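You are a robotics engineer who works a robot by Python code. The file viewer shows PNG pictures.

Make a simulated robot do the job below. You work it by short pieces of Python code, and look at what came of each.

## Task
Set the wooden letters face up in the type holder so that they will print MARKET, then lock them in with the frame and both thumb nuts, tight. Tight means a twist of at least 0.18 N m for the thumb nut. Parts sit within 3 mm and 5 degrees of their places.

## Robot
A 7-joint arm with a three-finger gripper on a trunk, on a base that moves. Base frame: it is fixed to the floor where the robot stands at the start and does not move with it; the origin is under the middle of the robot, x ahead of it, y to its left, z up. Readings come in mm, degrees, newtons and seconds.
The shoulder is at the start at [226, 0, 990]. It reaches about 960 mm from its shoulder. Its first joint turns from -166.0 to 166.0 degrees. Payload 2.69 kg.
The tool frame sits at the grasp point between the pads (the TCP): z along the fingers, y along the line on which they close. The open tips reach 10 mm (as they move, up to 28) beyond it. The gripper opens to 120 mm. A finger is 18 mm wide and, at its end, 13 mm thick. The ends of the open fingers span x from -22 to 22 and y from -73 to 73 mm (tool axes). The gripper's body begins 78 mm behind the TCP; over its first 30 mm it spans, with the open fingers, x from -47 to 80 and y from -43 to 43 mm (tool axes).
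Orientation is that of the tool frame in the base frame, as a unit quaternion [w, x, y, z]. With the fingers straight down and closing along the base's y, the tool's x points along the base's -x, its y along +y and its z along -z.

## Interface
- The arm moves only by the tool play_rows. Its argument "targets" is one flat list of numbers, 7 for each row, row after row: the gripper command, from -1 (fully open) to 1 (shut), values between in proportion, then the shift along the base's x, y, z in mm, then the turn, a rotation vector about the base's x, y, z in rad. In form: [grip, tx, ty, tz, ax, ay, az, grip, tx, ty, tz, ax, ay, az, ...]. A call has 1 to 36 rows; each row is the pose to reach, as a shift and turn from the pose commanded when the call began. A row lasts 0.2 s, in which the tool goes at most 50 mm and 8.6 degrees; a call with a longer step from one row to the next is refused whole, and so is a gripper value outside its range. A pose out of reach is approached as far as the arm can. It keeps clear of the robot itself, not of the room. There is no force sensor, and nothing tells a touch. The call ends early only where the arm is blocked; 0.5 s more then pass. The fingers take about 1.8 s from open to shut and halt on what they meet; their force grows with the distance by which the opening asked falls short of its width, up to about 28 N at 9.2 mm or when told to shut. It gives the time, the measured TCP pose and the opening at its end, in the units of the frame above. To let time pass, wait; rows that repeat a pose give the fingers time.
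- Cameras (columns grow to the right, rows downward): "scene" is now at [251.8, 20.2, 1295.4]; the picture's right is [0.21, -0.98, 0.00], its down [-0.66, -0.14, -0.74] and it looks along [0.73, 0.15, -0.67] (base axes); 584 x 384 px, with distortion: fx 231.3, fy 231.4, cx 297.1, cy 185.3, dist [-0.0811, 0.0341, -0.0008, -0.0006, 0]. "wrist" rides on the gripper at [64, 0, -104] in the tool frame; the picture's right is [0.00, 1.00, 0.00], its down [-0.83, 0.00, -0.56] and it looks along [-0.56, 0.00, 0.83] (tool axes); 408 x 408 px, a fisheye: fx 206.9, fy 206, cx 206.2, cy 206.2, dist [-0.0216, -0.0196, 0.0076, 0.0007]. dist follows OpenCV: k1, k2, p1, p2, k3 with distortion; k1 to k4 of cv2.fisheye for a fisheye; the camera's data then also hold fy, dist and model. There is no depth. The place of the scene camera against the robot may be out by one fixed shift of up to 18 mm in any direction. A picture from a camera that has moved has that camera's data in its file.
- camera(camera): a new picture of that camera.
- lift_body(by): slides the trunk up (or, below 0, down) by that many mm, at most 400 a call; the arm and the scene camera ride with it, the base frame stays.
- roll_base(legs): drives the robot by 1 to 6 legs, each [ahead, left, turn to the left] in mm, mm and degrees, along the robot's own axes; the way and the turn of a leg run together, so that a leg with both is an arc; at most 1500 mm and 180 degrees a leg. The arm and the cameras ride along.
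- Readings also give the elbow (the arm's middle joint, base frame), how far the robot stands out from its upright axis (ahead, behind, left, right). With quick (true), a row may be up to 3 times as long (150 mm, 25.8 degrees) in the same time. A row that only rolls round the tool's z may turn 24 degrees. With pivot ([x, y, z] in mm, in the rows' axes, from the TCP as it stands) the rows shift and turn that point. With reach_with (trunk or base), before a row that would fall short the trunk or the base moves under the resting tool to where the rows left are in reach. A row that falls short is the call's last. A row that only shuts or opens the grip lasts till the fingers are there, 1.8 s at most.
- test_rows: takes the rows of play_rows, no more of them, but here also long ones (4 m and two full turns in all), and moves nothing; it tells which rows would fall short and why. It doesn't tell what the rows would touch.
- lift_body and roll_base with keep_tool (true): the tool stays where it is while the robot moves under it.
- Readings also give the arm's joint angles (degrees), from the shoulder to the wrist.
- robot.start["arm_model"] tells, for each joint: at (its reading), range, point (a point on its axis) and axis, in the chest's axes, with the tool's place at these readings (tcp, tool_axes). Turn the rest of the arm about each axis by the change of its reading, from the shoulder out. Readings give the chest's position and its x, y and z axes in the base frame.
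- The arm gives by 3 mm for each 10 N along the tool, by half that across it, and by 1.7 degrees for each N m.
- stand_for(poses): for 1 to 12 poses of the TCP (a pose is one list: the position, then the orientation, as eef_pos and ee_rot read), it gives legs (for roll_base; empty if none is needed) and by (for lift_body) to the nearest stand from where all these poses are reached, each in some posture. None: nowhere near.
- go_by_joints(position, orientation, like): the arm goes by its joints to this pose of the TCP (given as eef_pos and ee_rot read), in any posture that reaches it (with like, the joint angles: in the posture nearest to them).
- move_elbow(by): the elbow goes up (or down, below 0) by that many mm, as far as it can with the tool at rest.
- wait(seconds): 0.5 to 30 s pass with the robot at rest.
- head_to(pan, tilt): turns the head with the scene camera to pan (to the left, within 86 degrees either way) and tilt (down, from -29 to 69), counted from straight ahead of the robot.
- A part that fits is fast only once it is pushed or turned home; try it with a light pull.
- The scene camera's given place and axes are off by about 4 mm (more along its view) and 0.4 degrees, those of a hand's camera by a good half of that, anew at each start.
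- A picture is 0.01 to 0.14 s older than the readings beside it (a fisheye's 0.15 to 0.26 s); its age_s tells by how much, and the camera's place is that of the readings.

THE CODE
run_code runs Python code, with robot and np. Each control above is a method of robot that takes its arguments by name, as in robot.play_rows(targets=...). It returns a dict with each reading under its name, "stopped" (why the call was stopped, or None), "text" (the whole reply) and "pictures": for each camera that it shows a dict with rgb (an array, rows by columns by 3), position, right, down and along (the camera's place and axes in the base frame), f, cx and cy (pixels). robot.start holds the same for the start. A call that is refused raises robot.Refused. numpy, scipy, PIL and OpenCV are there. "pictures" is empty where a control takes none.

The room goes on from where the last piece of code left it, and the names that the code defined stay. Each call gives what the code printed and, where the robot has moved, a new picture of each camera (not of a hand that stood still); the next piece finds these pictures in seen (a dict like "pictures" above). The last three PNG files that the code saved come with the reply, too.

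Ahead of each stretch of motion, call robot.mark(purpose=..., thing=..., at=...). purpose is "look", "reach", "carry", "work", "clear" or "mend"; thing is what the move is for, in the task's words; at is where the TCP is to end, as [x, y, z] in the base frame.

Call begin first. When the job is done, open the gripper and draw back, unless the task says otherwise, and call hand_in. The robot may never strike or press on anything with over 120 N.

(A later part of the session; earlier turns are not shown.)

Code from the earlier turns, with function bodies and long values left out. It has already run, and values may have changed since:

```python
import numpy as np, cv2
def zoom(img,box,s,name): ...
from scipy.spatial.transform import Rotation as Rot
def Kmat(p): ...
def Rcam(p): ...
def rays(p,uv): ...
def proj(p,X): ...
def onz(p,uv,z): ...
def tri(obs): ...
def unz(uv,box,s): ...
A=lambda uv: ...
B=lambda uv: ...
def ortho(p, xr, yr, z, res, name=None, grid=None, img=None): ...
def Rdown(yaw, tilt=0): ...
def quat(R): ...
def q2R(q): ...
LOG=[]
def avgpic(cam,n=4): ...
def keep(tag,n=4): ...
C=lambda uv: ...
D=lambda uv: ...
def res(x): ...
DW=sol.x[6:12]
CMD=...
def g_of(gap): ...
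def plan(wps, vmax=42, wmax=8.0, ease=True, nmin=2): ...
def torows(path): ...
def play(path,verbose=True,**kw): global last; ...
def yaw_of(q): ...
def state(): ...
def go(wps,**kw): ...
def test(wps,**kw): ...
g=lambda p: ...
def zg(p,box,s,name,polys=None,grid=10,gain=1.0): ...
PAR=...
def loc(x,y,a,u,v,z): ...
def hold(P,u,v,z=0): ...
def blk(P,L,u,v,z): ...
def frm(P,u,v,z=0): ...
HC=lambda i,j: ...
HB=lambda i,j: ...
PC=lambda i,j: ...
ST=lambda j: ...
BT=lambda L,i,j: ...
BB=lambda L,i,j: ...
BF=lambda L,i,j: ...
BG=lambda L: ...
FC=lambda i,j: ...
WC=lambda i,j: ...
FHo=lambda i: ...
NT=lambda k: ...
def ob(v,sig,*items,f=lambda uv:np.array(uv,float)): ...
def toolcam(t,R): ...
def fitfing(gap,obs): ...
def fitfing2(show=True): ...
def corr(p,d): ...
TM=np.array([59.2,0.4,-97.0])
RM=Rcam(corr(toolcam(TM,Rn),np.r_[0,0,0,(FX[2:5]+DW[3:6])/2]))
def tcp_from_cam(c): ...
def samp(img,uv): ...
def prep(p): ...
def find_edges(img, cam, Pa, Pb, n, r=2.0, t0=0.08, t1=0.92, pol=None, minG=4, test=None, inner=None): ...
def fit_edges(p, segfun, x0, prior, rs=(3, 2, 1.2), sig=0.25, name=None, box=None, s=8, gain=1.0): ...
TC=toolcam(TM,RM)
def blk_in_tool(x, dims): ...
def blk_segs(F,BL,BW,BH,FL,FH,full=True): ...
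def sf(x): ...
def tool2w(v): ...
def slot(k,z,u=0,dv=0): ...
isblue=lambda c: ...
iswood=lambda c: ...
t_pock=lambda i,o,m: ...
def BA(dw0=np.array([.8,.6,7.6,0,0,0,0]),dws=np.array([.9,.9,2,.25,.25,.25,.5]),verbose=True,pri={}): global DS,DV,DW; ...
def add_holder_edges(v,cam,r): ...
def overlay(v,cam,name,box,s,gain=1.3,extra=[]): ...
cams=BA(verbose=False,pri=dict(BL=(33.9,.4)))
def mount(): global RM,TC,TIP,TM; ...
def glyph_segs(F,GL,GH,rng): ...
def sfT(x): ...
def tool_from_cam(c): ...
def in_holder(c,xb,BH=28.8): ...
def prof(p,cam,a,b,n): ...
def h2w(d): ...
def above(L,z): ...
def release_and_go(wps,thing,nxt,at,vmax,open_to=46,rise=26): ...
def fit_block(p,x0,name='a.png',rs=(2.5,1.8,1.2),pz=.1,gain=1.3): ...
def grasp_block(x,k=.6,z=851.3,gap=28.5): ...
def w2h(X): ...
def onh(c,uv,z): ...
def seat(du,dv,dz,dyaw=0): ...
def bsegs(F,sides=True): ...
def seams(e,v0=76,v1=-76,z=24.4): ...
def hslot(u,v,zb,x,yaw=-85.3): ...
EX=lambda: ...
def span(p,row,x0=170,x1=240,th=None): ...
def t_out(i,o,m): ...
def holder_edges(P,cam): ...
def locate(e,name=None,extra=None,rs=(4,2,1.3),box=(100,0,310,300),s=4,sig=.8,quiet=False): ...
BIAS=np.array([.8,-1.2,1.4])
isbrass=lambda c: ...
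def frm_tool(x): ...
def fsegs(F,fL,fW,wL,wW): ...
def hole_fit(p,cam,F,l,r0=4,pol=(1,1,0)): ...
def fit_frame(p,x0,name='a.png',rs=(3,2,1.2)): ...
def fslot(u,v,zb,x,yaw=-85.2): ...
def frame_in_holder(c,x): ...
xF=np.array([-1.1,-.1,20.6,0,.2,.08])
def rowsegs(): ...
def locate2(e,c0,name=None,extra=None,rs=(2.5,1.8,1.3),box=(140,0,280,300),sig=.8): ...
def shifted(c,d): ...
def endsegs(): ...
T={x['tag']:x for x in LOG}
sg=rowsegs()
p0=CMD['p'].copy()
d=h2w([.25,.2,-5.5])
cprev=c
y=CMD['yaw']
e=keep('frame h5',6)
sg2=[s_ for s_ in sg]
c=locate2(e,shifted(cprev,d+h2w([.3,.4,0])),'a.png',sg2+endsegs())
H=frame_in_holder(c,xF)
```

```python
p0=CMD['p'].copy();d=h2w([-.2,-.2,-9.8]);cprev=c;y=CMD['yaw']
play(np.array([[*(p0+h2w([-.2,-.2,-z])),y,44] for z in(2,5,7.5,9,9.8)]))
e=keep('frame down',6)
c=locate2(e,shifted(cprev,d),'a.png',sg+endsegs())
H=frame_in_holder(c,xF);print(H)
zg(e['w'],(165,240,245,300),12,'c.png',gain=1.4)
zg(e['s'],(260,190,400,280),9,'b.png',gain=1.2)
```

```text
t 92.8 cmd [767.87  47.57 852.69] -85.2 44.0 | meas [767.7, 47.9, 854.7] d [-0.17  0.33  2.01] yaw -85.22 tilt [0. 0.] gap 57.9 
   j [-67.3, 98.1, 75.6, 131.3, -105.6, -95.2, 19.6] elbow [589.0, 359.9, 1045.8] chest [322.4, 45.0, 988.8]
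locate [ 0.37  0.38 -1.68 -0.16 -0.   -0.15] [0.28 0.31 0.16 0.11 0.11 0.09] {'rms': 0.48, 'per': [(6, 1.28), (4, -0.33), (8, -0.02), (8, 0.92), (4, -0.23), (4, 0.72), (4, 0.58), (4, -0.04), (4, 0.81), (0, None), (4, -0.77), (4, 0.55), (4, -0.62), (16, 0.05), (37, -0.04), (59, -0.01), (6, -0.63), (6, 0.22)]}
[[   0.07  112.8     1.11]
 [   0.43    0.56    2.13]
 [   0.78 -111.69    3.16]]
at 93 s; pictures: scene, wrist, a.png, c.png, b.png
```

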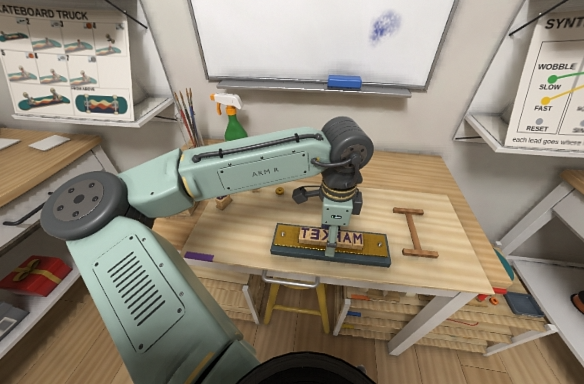

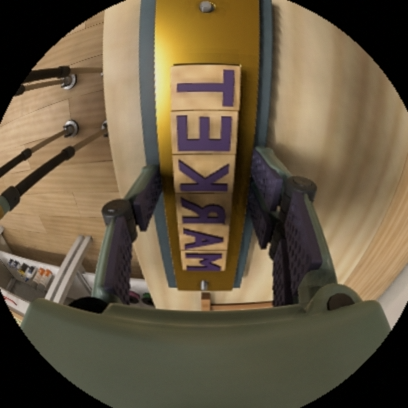

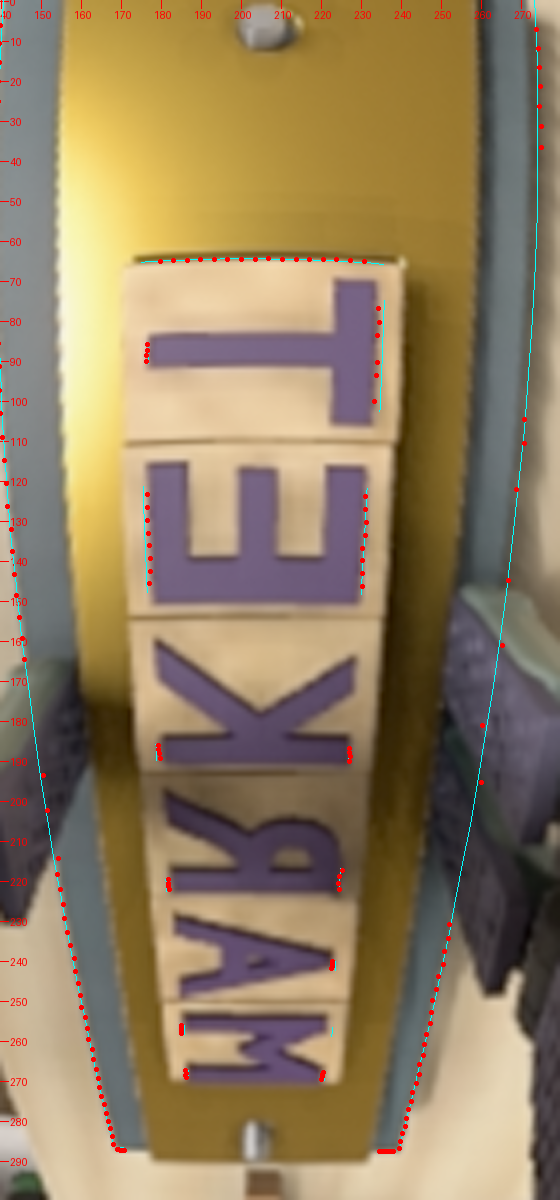

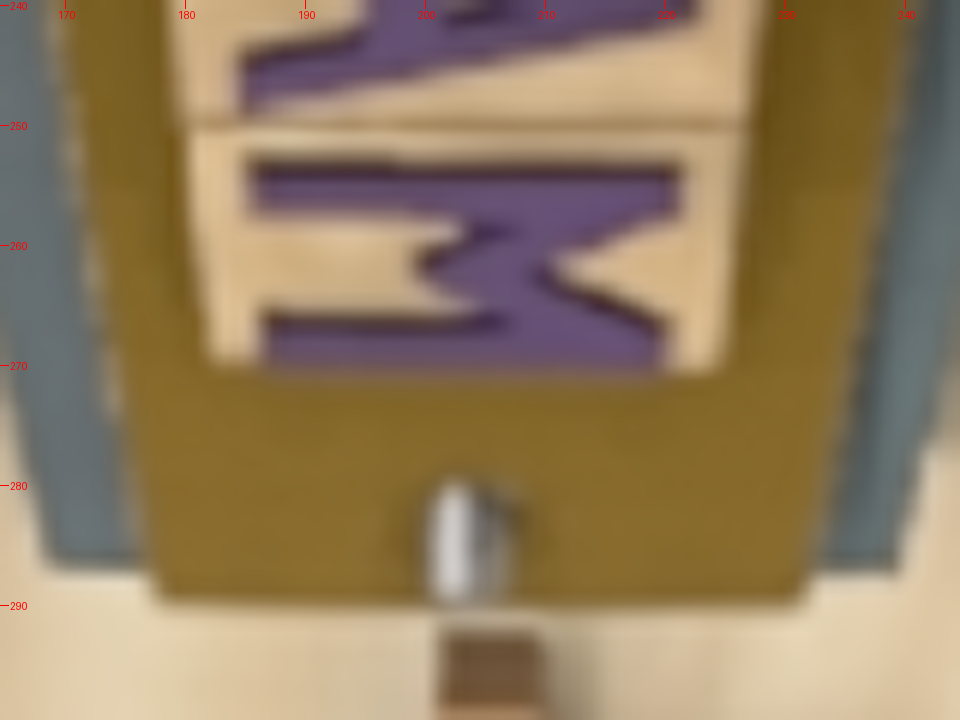

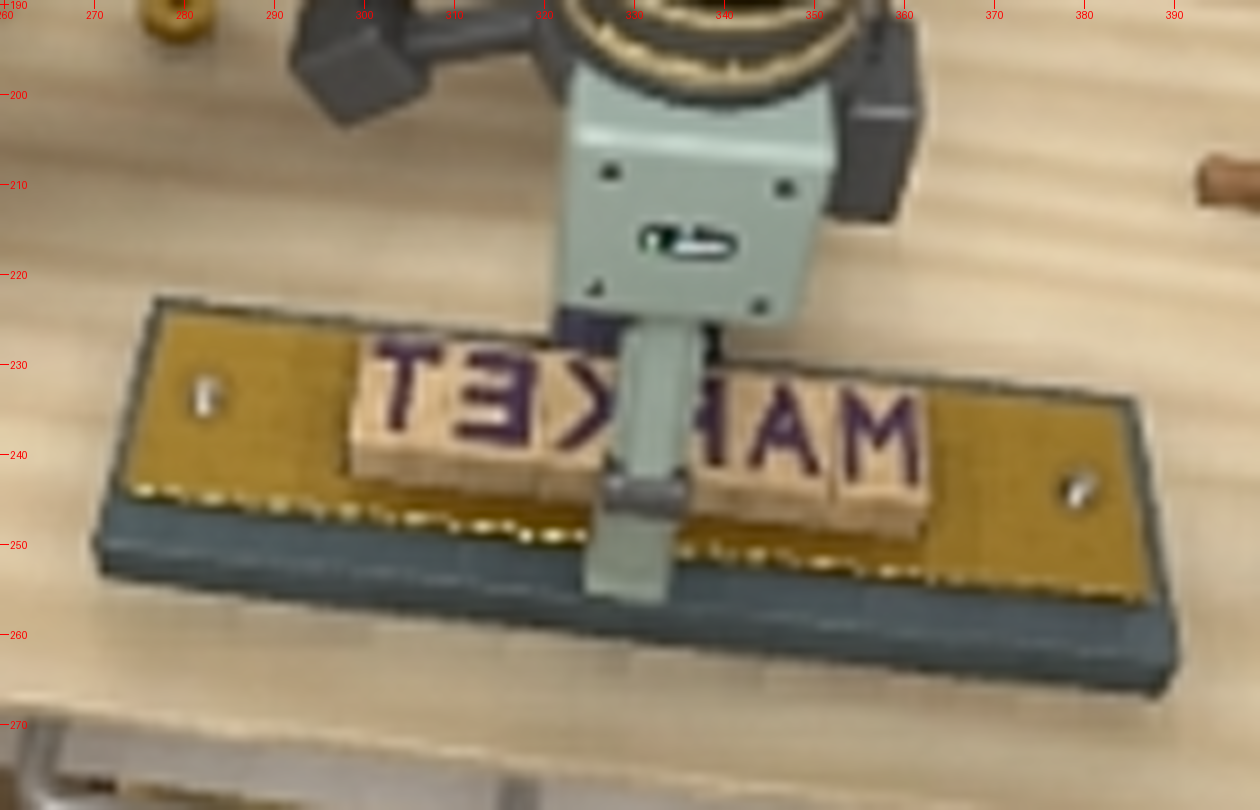

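```python
robot.mark(purpose='clear',thing='frame',at=[float(a) for a in CMD['p']+[0,0,34]])
play(np.array([[*CMD['p'],CMD['yaw'],70]]))
e=keep('frame free',6)
x=fit_frame(e['w'],[-1,0,20,0,.2,0],name=None)
T={x_['tag']:x_ for x_ in LOG}
zg(T['K gripped']['w'],(312,150,362,200),18,'a.png',gain=1.2)
zg(T['above K']['w'],(295,140,345,190),18,'b.png',gain=1.2)
zg(e['w'],(140,0,280,310),4,'c.png',gain=1.4)
print('bottle',tri([(cams['w1'],(230,272)),(cams['s1'],(238,152))]),onz(cams['s1'],[(238,157),(196,160)],809))
```

```text
t 93.4 cmd [767.87  47.57 852.69] -85.2 70.0 | meas [767.5, 48.0, 853.7] d [-0.37  0.43  1.01] yaw -85.22 tilt [0. 0.] gap 69.5 
   j [-67.3, 98.0, 75.8, 131.4, -105.4, -95.2, 19.6] elbow [590.0, 362.3, 1050.4] chest [322.3, 45.0, 988.8]
frame [-0.77 -0.02 19.78  0.39  1.07  0.04] [0.11 0.12 0.22 0.69 0.12 0.06] {'rms': 0.63, 'per': [(30, 0.3), (35, 0.32), (17, -0.49), (16, 0.05), (7, -0.88)]}
bottle (array([1086.93,  416.51,  808.49]), [array([-0.1,  2. ]), array([-0.2,  1.4])]) [[1065.33  406.21  809.  ]
 [1017.5   547.51  809.  ]]
at 93 s; pictures: scene, wrist, a.png, b.png, c.png
```

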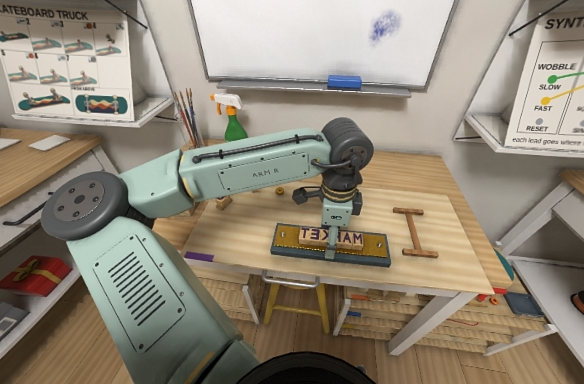

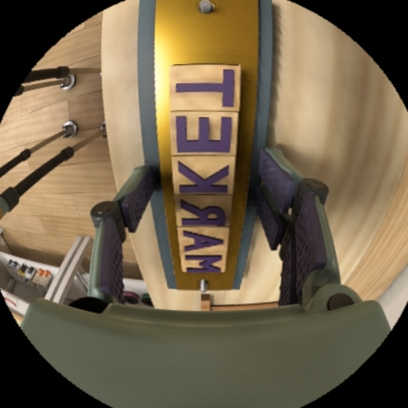

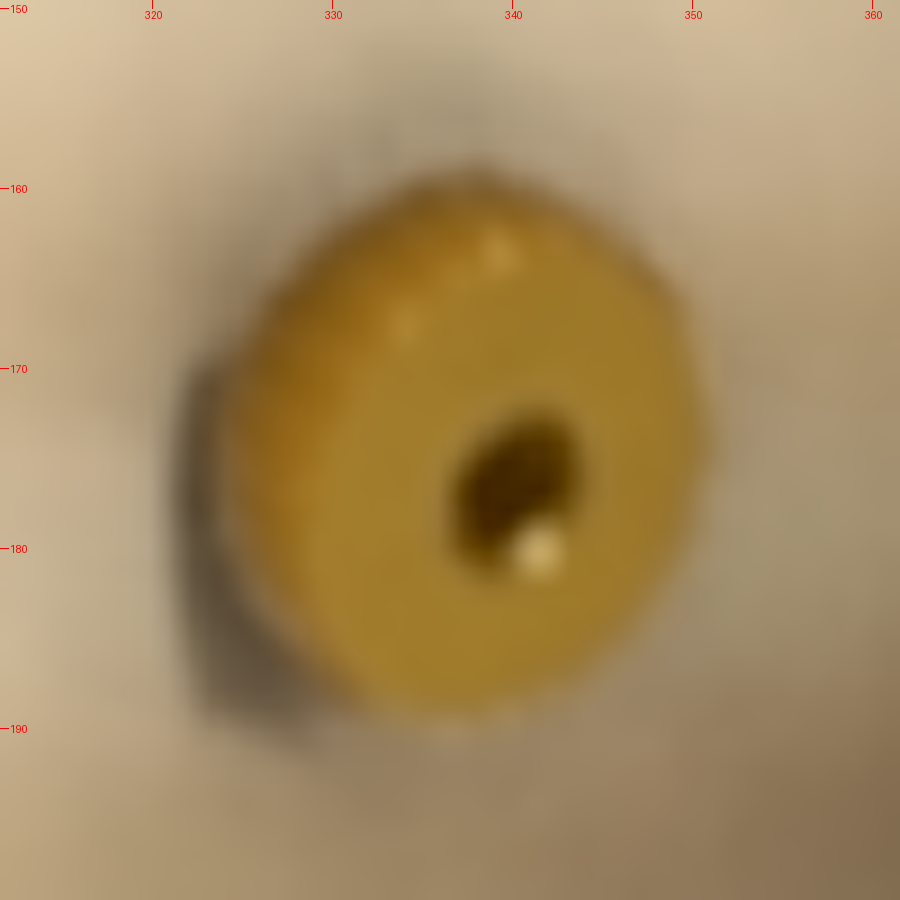

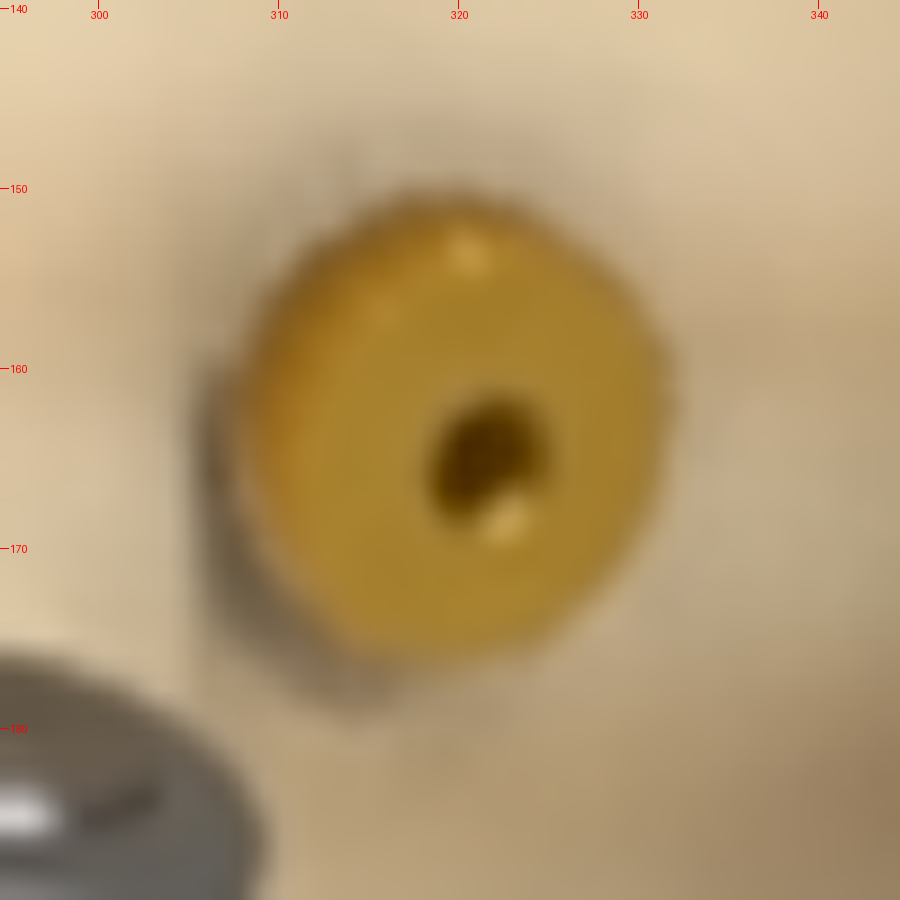

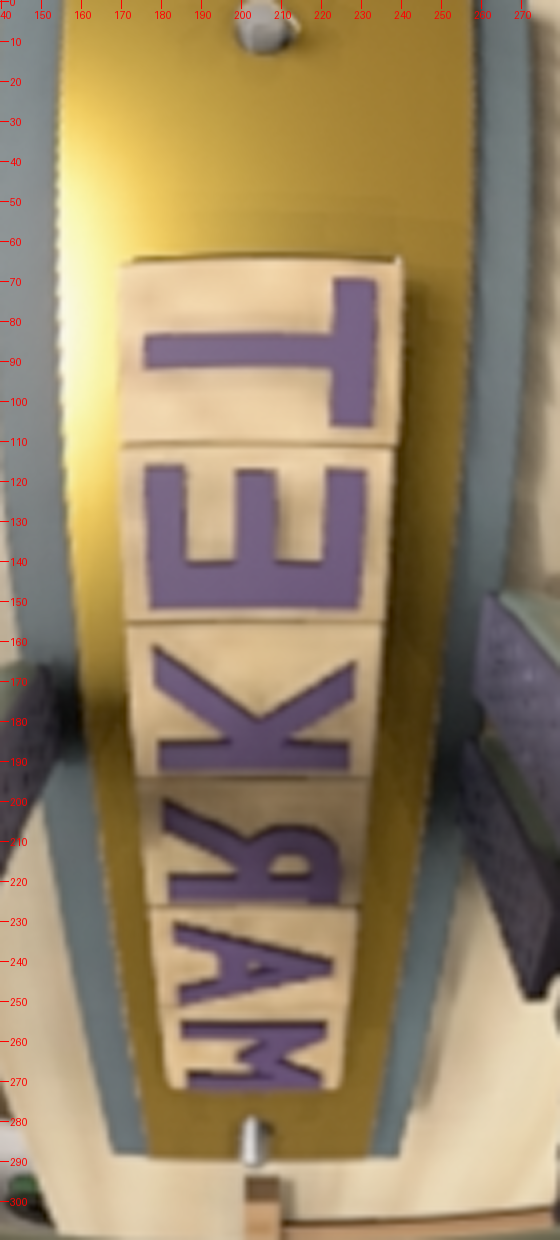

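```python
def pcam(e):
    c0=corr(e['w'],DW);Rt=q2R(e['q']/np.linalg.norm(e['q'])); Rm=Rot.from_matrix([Rt@RM,Rcam(c0)]).mean().as_matrix()
    c0['position']=(c0['position']+e['pos']+Rt@TM)/2; c0['right'],c0['down'],c0['along']=Rm.T; return c0
ck,ca=pcam(T['K gripped']),pcam(T['above K'])
print(tri([(ck,(340.2,177.2)),(ca,(321.9,165.6)),(cams['w5'],(73.8,237.8)),(cams['w2'],(355.5,182.8))]))
def cyl_sil(cam,C,r,z0,z1,n=48):
    # silhouette segments of an upright cylinder (world z), as chords
    th=np.linspace(0,2*np.pi,n+1); az=np.arctan2(*(cam['position'][:2]-C[:2])[::-1]); sg=[]
    for a,b in zip(th[:-1],th[1:]):
        near=np.cos((a+b)/2)>r/np.linalg.norm(cam['position'][:2]-C[:2]); z=z0 if near else z1
        P=lambda t:np.array([C[0]+r*np.cos(az+t),C[1]+r*np.sin(az+t),z])
        sg.append((P(a),P(b),dict(n=1,t0=.5,t1=.5,pol=(0,0,1),inner=(np.r_[C[:2],z]-P(a))*.1,minG=3)))
    return sg
for cc,tag,nm in((ck,'K gripped','a.png'),(ca,'above K','b.png')):
    x,sd,info=fit_edges(T[tag]['w'],lambda x:(cc,cyl_sil(cc,x[:2],x[2],809.8,809.8+x[3])),[921.5,211.2,11.8,8],np.array([3,3,2,3.]),rs=(2.5,2,1.3),name=nm)
    print(x,sd,info['rms'])
```

```text
(array([923.48, 213.  , 817.89]), [array([-0.9,  0.3]), array([ 0.4, -0.6]), array([-0.1,  0. ]), array([0.3, 0.1])])
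[922.58 213.78  12.68   7.87] [0.14 0.18 0.15 0.39] 0.46
[923.24 212.4   12.37   8.25] [0.14 0.18 0.14 0.46] 0.32
at 93 s; pictures: a.png, b.png
```

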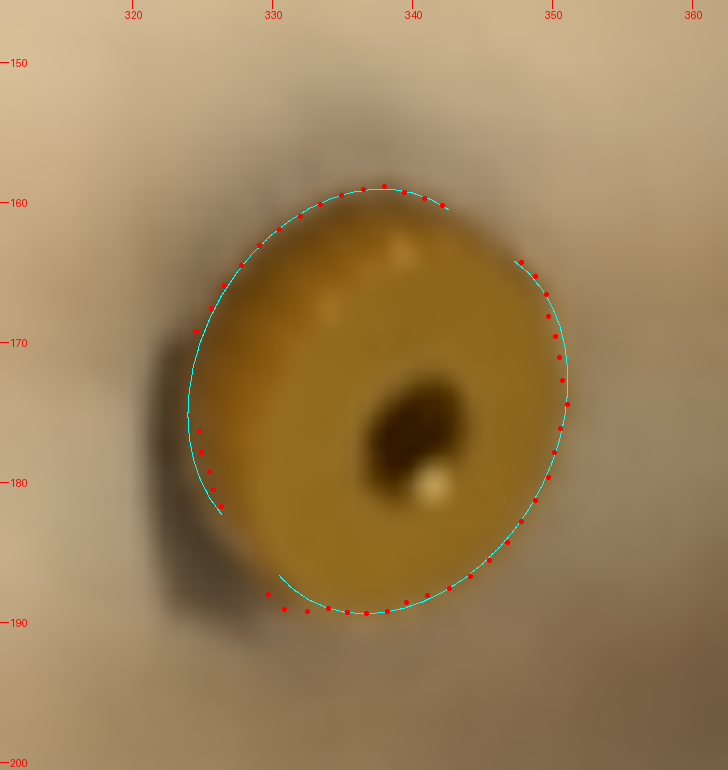

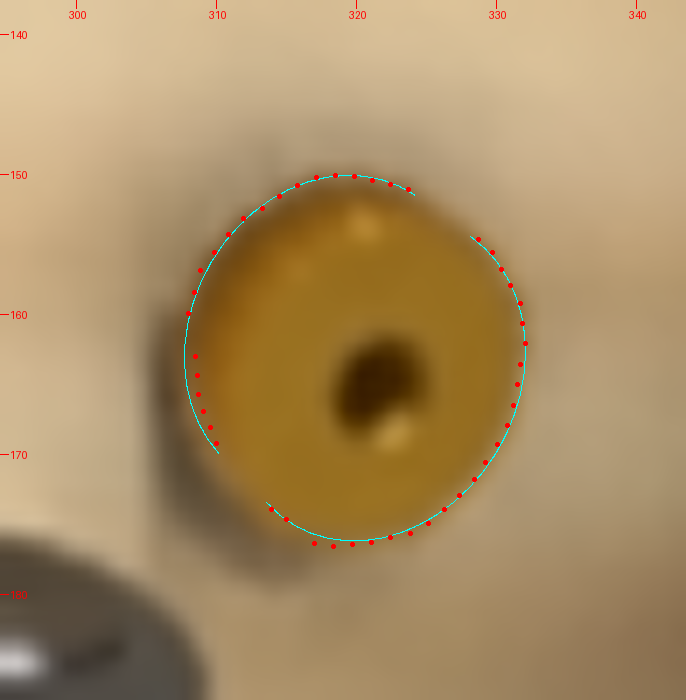

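```python
pn=np.array([923.0-.7,212.8+.8,866])
robot.mark(purpose='reach',thing='thumb nut',at=[float(pn[0]),float(pn[1]),837.])
go([(CMD['p']+[0,0,36],CMD['yaw'],70),((CMD['p']+pn)/2+[0,0,40],-40,56),(pn+[-4,-4,10],2,42),(pn,5,42)],vmax=[18,38,34,5])
e=keep('above nut2',6)
TCW=dict(TC) # tool frame with z flipped, so that the upright-cylinder helper can be used
Mz=np.diag([-1.,1,-1]); TCW['position']=Mz@TC['position']
for k in('right','down','along'): TCW[k]=Mz@TC[k]
def fit_nut(p,x0,ztab,name='a.png',pr=(3,3,.5,1.5,.05),rs=(3,2,1.3)):
    x,sd,info=fit_edges(p,lambda x:(TCW,cyl_sil(TCW,np.array([-x[0],x[1]]),x[2],-x[4],-x[4]+x[3])),[x0[0],x0[1],12.5,8.2,ztab],np.array(pr),rs=rs,name=name,gain=1.2)
    print('nut in tool x,y,r,h,zbottom',x,sd,info['rms']); return x
xn=fit_nut(e['w'],[0,0],CMD['p'][2]+1-809.7)
```

```text
t 97.2 cmd [922.3 213.6 866. ] 5.0 42.0 | meas [922.0, 214.6, 866.8] d [-0.3  1.   0.8] yaw 5.16 tilt [ 0.12 -0.22] gap 42.3 
   j [-67.4, 103.9, 86.2, 94.7, -104.3, -92.4, -33.2] elbow [589.4, 353.8, 1075.6] chest [322.3, 45.2, 989.3]
nut in tool x,y,r,h,zbottom [-0.27 -3.14 12.85  6.56 57.3 ] [0.18 0.06 0.12 0.69 0.05] 0.32
at 97 s; pictures: scene, wrist, a.png
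```

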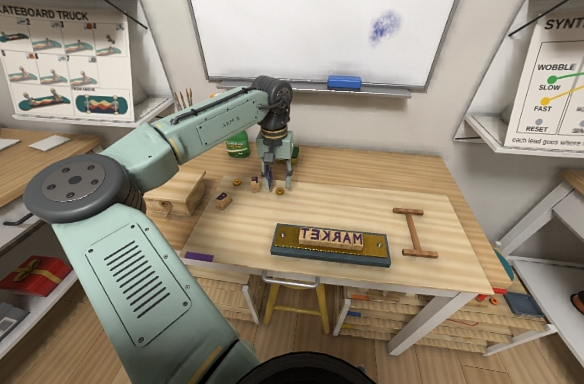

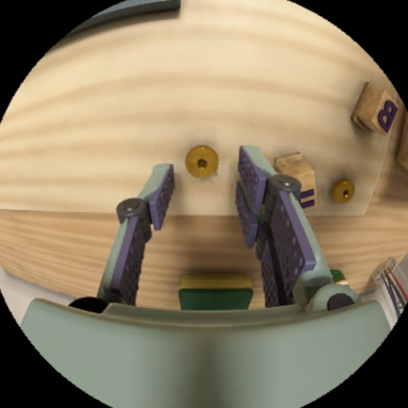

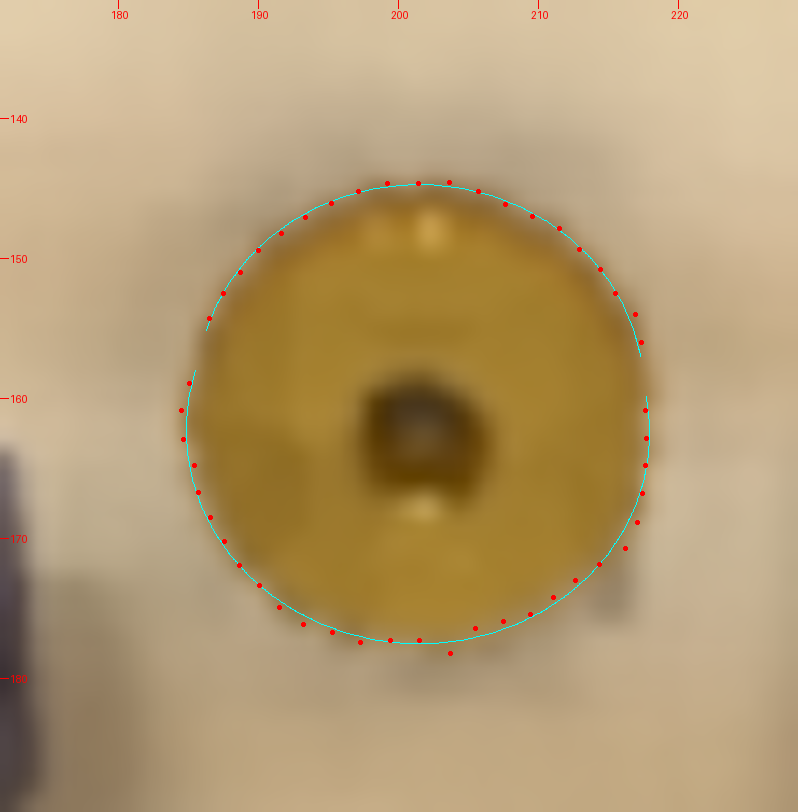

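```python
p1=CMD['p']+tool2w([-.3,-2.9,0]);p1[2]=836.6;y1=CMD['yaw']
path=plan([(p1+[0,0,12],y1,40),(p1,y1,36)],vmax=[14,7])
play(np.vstack([path,[[*p1,y1,15]]*3]))
e=keep('nut2 gripped',6)
xn=fit_nut(e['w'],[0,.3],28,pr=(3,3,.1,1.,.05))
zg(e['w'],(160,130,255,215),11,'b.png',gain=1.3)
```

```text
t 99.8 cmd [922.85 210.74 836.6 ] 5.0 15.0 | meas [922.5, 210.3, 837.3] d [-0.35 -0.44  0.7 ] yaw 5.04 tilt [ 0.01 -0.11] gap 24.8 
   j [-67.1, 102.0, 88.8, 96.2, -102.1, -89.7, -34.2] elbow [593.7, 356.4, 1067.2] chest [321.6, 44.4, 991.2]
nut in tool x,y,r,h,zbottom [ 0.14  0.11 12.14  8.77 28.  ] [0.15 0.05 0.1  0.44 0.05] 0.4
at 100 s; pictures: scene, wrist, a.png, b.png
```

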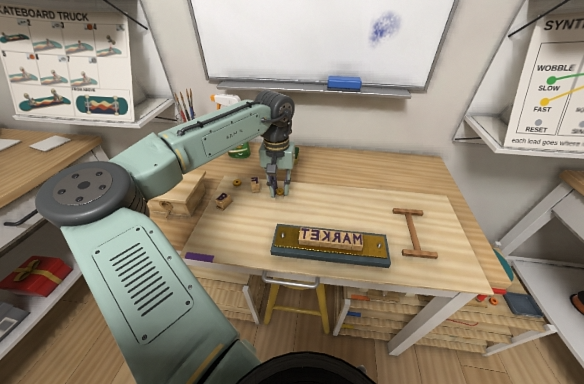

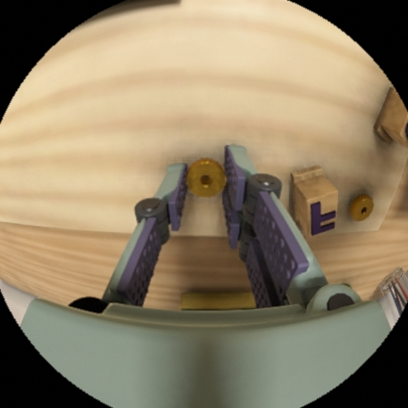

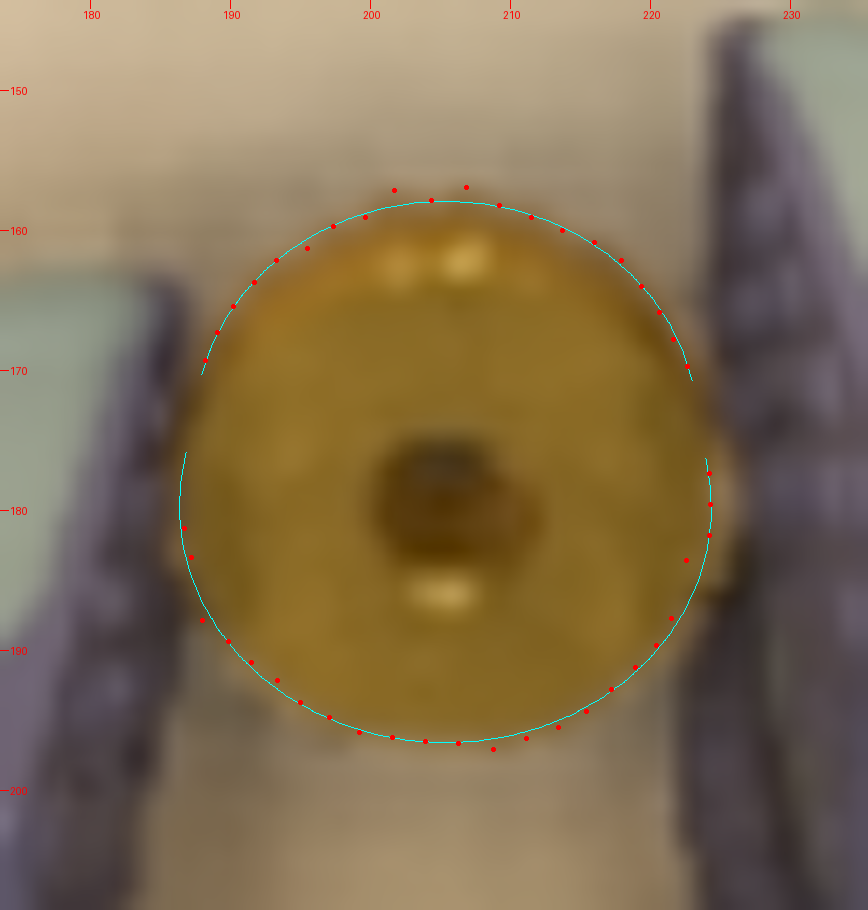

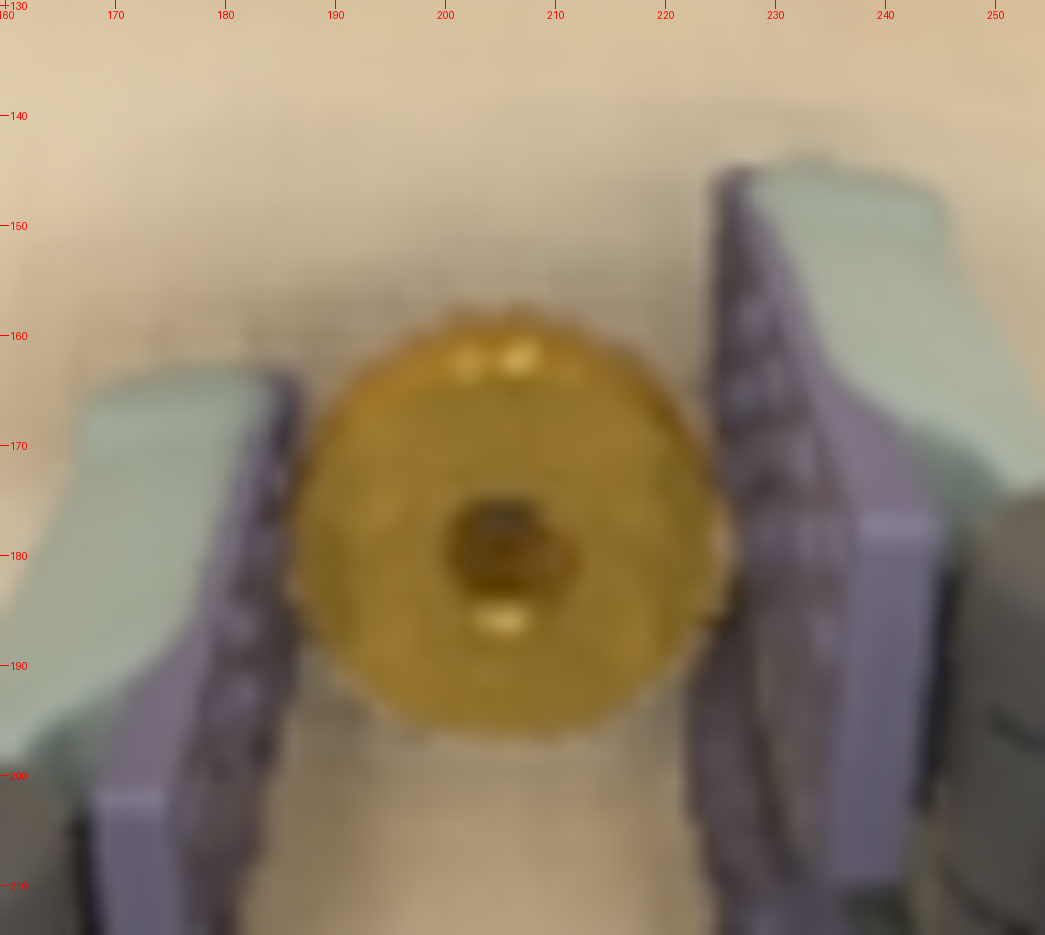

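```python
NUT=np.array([.1,.35,27.8])
def nslot(u,v,zb,yaw): return hold(PAR,u,v,zb)+[0,0,NUT[2]]-Rdown(yaw)@np.array([NUT[0],NUT[1],0])-BIAS
BIAS=np.array([.5,-.9,1.0])
yN=108.
wp=[(CMD['p']+[-2,0,26],8,15),((CMD['p']+nslot(0,112.2,30,yN))/2+[0,0,26],58,15),(nslot(1,112.5,26,yN),yN-3,15),(nslot(0,112.2,19,yN),yN,15)]
test(wp)
robot.mark(purpose='carry',thing='thumb nut',at=[float(a) for a in nslot(0,112.2,13,yN)])
go(wp,vmax=[16,30,30,4])
e=keep('nut2 hover',6)
zg(e['w'],(100,20,310,260),5,'b.png',gain=1.4)
```

```text
15 rows
every row is in reach
t 103.8 cmd [758.22 158.19 872.79] 108.0 15.0 | meas [757.3, 156.8, 872.4] d [-0.92 -1.39 -0.39] yaw 108.3 tilt [0.16 0.03] gap 24.8 
   j [-86.9, 108.0, 78.0, 129.2, -111.3, -87.5, -152.0] elbow [475.8, 382.3, 1110.0] chest [321.6, 44.4, 991.6]
at 104 s; pictures: scene, wrist, b.png
```

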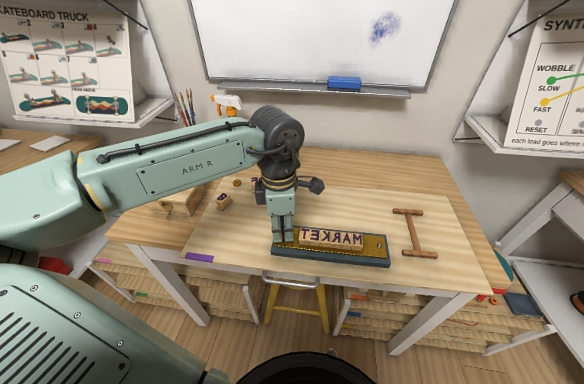

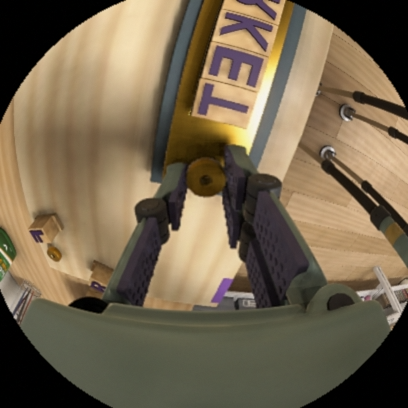

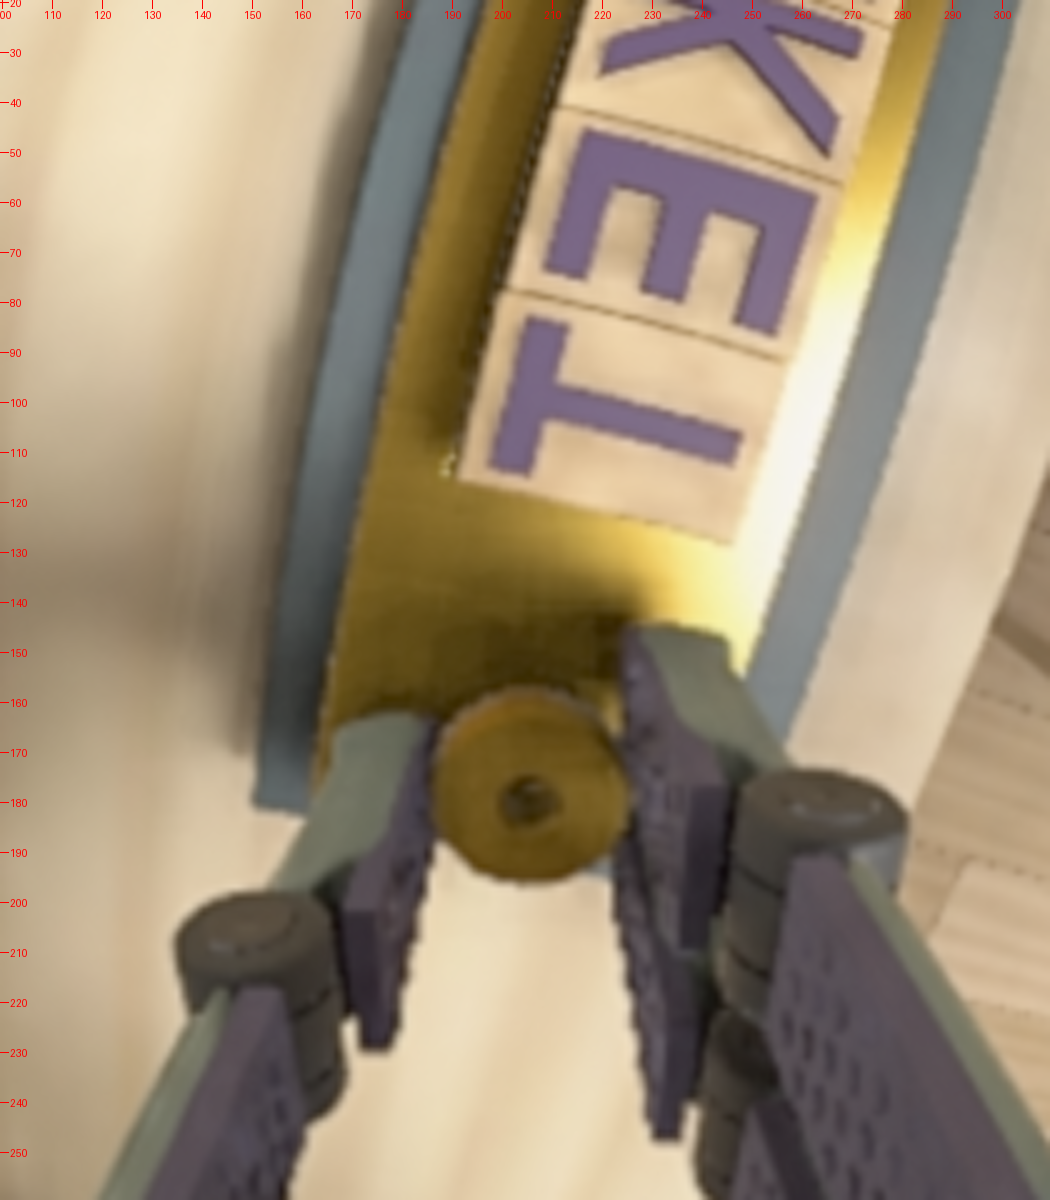

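```python
def outline_segs():
    ok=lambda i,o,m:(o[:,0]>i[:,0]+8)&(i[:,2]>.85*i[:,0])&(i[:,1]<1.12*i[:,2])&(i[:,1]>i[:,0]*.97)&~isbrass(o)&(o[:,0]>o[:,2]*1.08)
    a,b=PAR['HW']/2,PAR['HL']/2; sg=[]
    for s in(1,-1):
        sg.append((hold(PAR,s*a,-b),hold(PAR,s*a,b),dict(n=110,t0=.005,t1=.995,pol=(1,.5,-.2),inner=h2w([-s,0,0]),minG=3,test=ok)))
        sg.append((hold(PAR,-a,s*b),hold(PAR,a,s*b),dict(n=50,t0=.02,t1=.98,pol=(1,.5,-.2),inner=h2w([0,-s,0]),minG=3,test=ok)))
    return sg
def endrow(s):
    v=72.3 if s>0 else -70.4
    return [(hold(PAR,-15,v,24.4),hold(PAR,15,v,24.4),dict(n=20,pol=(0,0,-1),inner=h2w([0,-s,0]),minG=6))]
def nut_in_holder(c):
    tp,Rt=tool_from_cam(c); return w2h(tp+Rt@NUT),np.degrees(Rt[:2,2]),tp
c=locate2(e,pcam(e),'a.png',outline_segs()+endrow(1),rs=(4,2,1.3),box=(120,0,330,230))
print(nut_in_holder(c))
c=locate2(e,pcam(e),None,outline_segs(),rs=(4,2,1.3),box=(120,0,330,230))
print(nut_in_holder(c))
# the studs' true places, from the close views
T={x_['tag']:x_ for x_ in LOG}
zg(T['K hover']['w'],(190,15,225,45),25,'b.png',gain=1.4);zg(T['T in']['w'],(190,212,225,245),25,'c.png',gain=1.4)
```

```text
locate [ 0.8  -2.55  0.12 -0.59 -0.17  0.65] [0.8  0.57 0.36 0.27 0.25 0.2 ] {'rms': 0.34, 'per': [(44, -0.09), (6, 0.34), (56, 0.0), (0, None), (20, -0.35)]}
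(array([ -1.4 , 111.61,  16.29]), array([-0.28,  0.56]), array([757.51, 156.31, 871.09]))
locate [ 0.58 -1.37  1.   -0.24 -0.11  0.61] [0.69 0.69 0.55 0.25 0.21 0.17] {'rms': 0.32, 'per': [(47, -0.09), (6, -0.06), (57, -0.01), (0, None)]}
(array([ -1.5 , 112.31,  15.86]), array([-0.2 ,  0.22]), array([757.31, 157.17, 870.65]))
at 104 s; pictures: a.png, b.png, c.png
```

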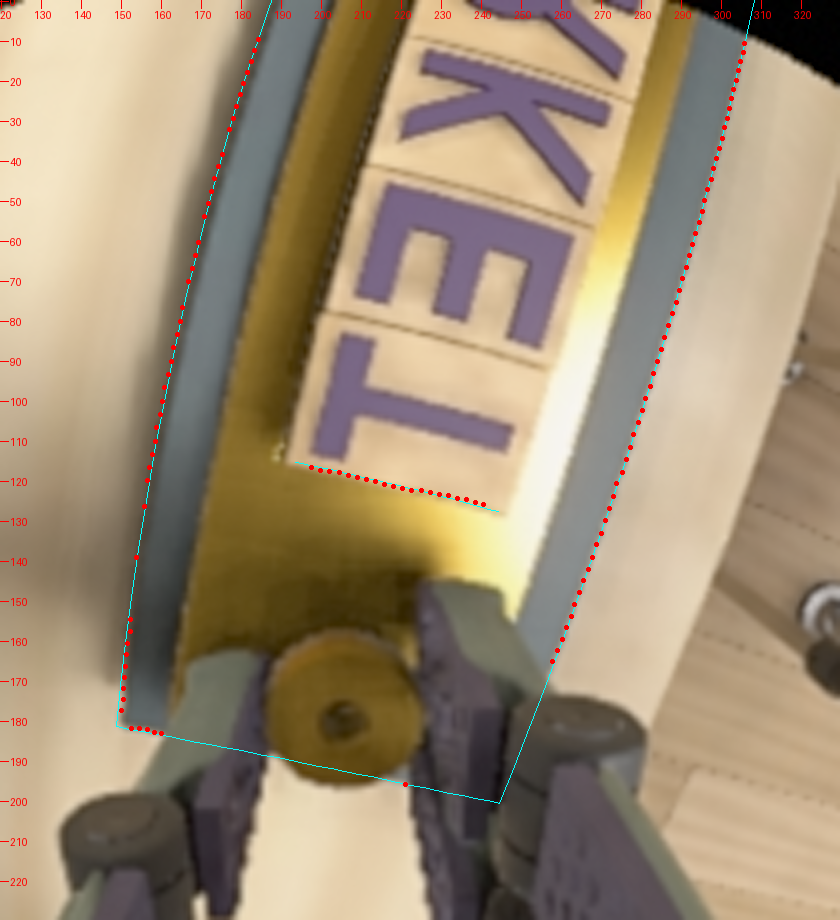

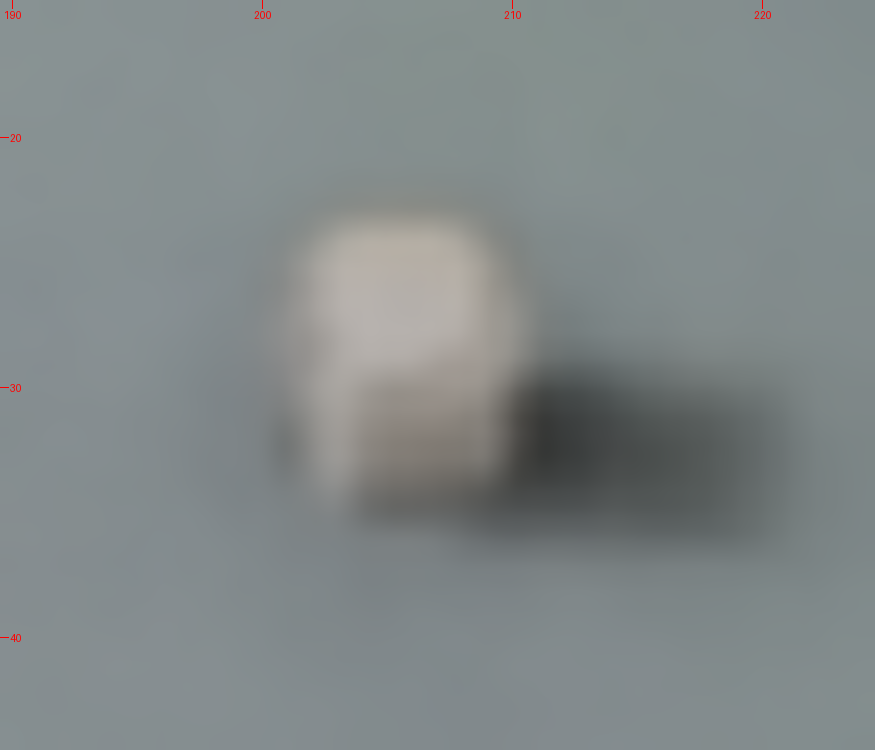

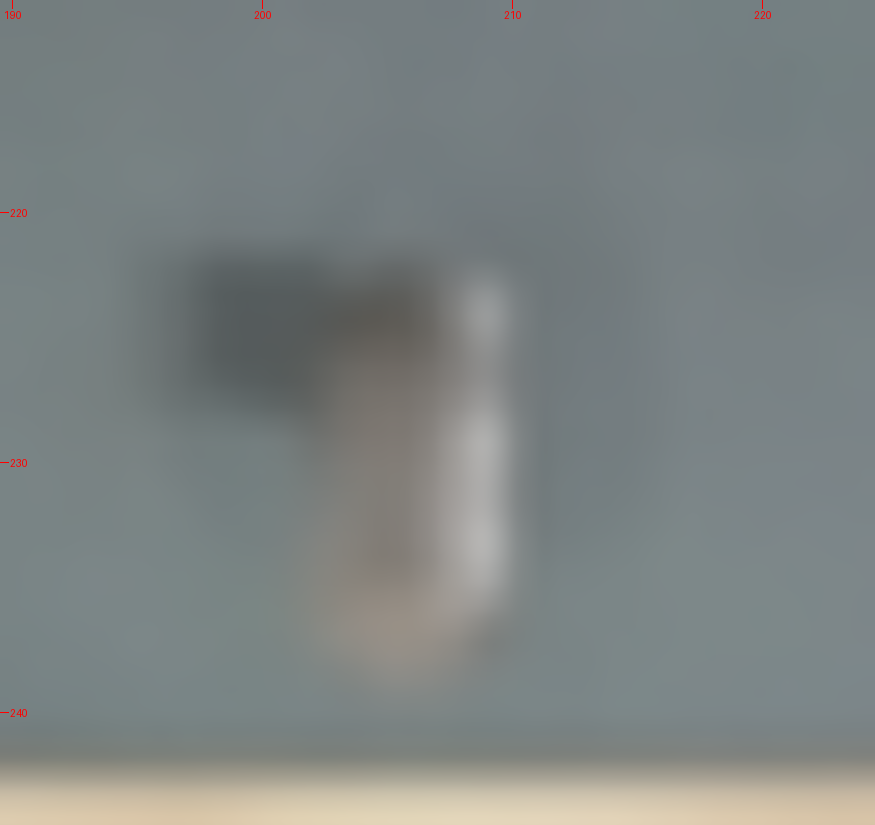

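```python
c1=locate(T['K hover'],quiet=True);c2=locate(T['T in'],quiet=True)
X,r_=tri([(c1,(205.7,26.7)),(c2,(205.7,236.0)),(cams['w2'],(273.5,76.3))]);print(w2h(X),r_)
print(onh(c1,[(205.7,35.6)],0),onh(c2,[(205.8,221.8)],0),onh(c1,[(201.2,27),(210.4,27),(205.7,23.2)],14.5),onh(c2,[(205.7,238.8)],14.5))
c3=locate(e,'a.png',box=(120,0,330,230));print(nut_in_holder(c3))
def nut_rows(e,c):
    img=prep(e['w']);vs=np.arange(80,-10,-.1)
    pr=np.mean([samp(img,proj(c,[hold(PAR,u,v,24.4) for v in vs]))[:,2] for u in(-8,-6,-4,4,6,15)],0)
    from scipy.signal import find_peaks
    print(vs[find_peaks(-pr,prominence=6)[0]])
nut_rows(e,c)
```

```text
[  0.27 111.56  16.17] [array([0.3, 0.2]), array([0. , 0.1]), array([-0. , -0.2])]
[[ -0.   108.99   0.  ]] [[  0.21 109.91   0.  ]] [[ -2.78 112.02  14.5 ]
 [  2.99 112.07  14.5 ]
 [  0.01 115.12  14.5 ]] [[  0.29 116.05  14.5 ]]
locate [ 0.19 -0.42 -0.46 -0.   -0.04  0.5 ] {'rms': 0.16, 'per': [(28, -0.0), (29, -0.0), (2, -0.12), (0, None), (0, None), (0, None), (0, None), (0, None)]}
(array([ -1.12, 111.85,  17.35]), array([-0.12,  0.  ]), array([757.69, 156.85, 872.15]))
[63.7 60.4 50.2 42.4 35.  29.5 27.  16.   9.4  5.7  3.5 -4.6]
at 104 s; pictures: a.png
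```

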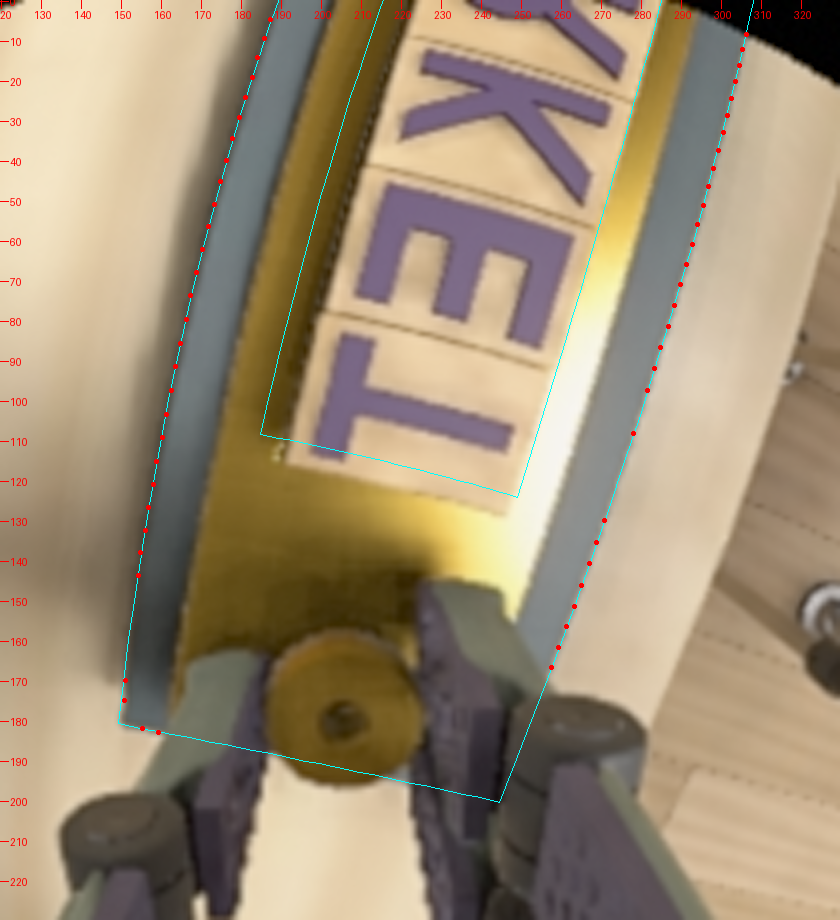

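```python
def look_nut(tag,name='b.png',n=6):
    e=keep(tag,n); c=locate(e,quiet=True); c_=locate2(e,pcam(e),None,outline_segs(),rs=(4,2,1.3)) if False else None
    print(tag,'nut bottom in holder',*nut_in_holder(c))
    if name: zg(e['w'],(150,110,265,220),9,name,gain=1.5)
    return e
p0=CMD['p'].copy();y=CMD['yaw']
play(np.array([[*(p0+h2w([1.1,0,-.3])),y,15],[*(p0+h2w([1.1,0,-1.8])),y,15],[*(p0+h2w([1.1,0,-3.3])),y,15],[*(p0+h2w([1.1,0,-4.3])),y,15]]))
e=look_nut('nut2 on')
```

```text
t 104.8 cmd [759.31 158.29 868.49] 108.0 15.0 | meas [760.4, 157.3, 871.5] d [ 1.09 -0.99  3.01] yaw 108.23 tilt [0.2  0.28] gap 24.8 
   j [-86.4, 108.0, 78.2, 128.9, -111.0, -87.5, -152.0] elbow [478.3, 381.9, 1109.0] chest [323.0, 44.5, 991.0]
nut2 on nut bottom in holder [  1.65 111.52  16.78] [0.15 0.19] [760.34 156.67 871.57]
at 105 s; pictures: scene, wrist, b.png
```

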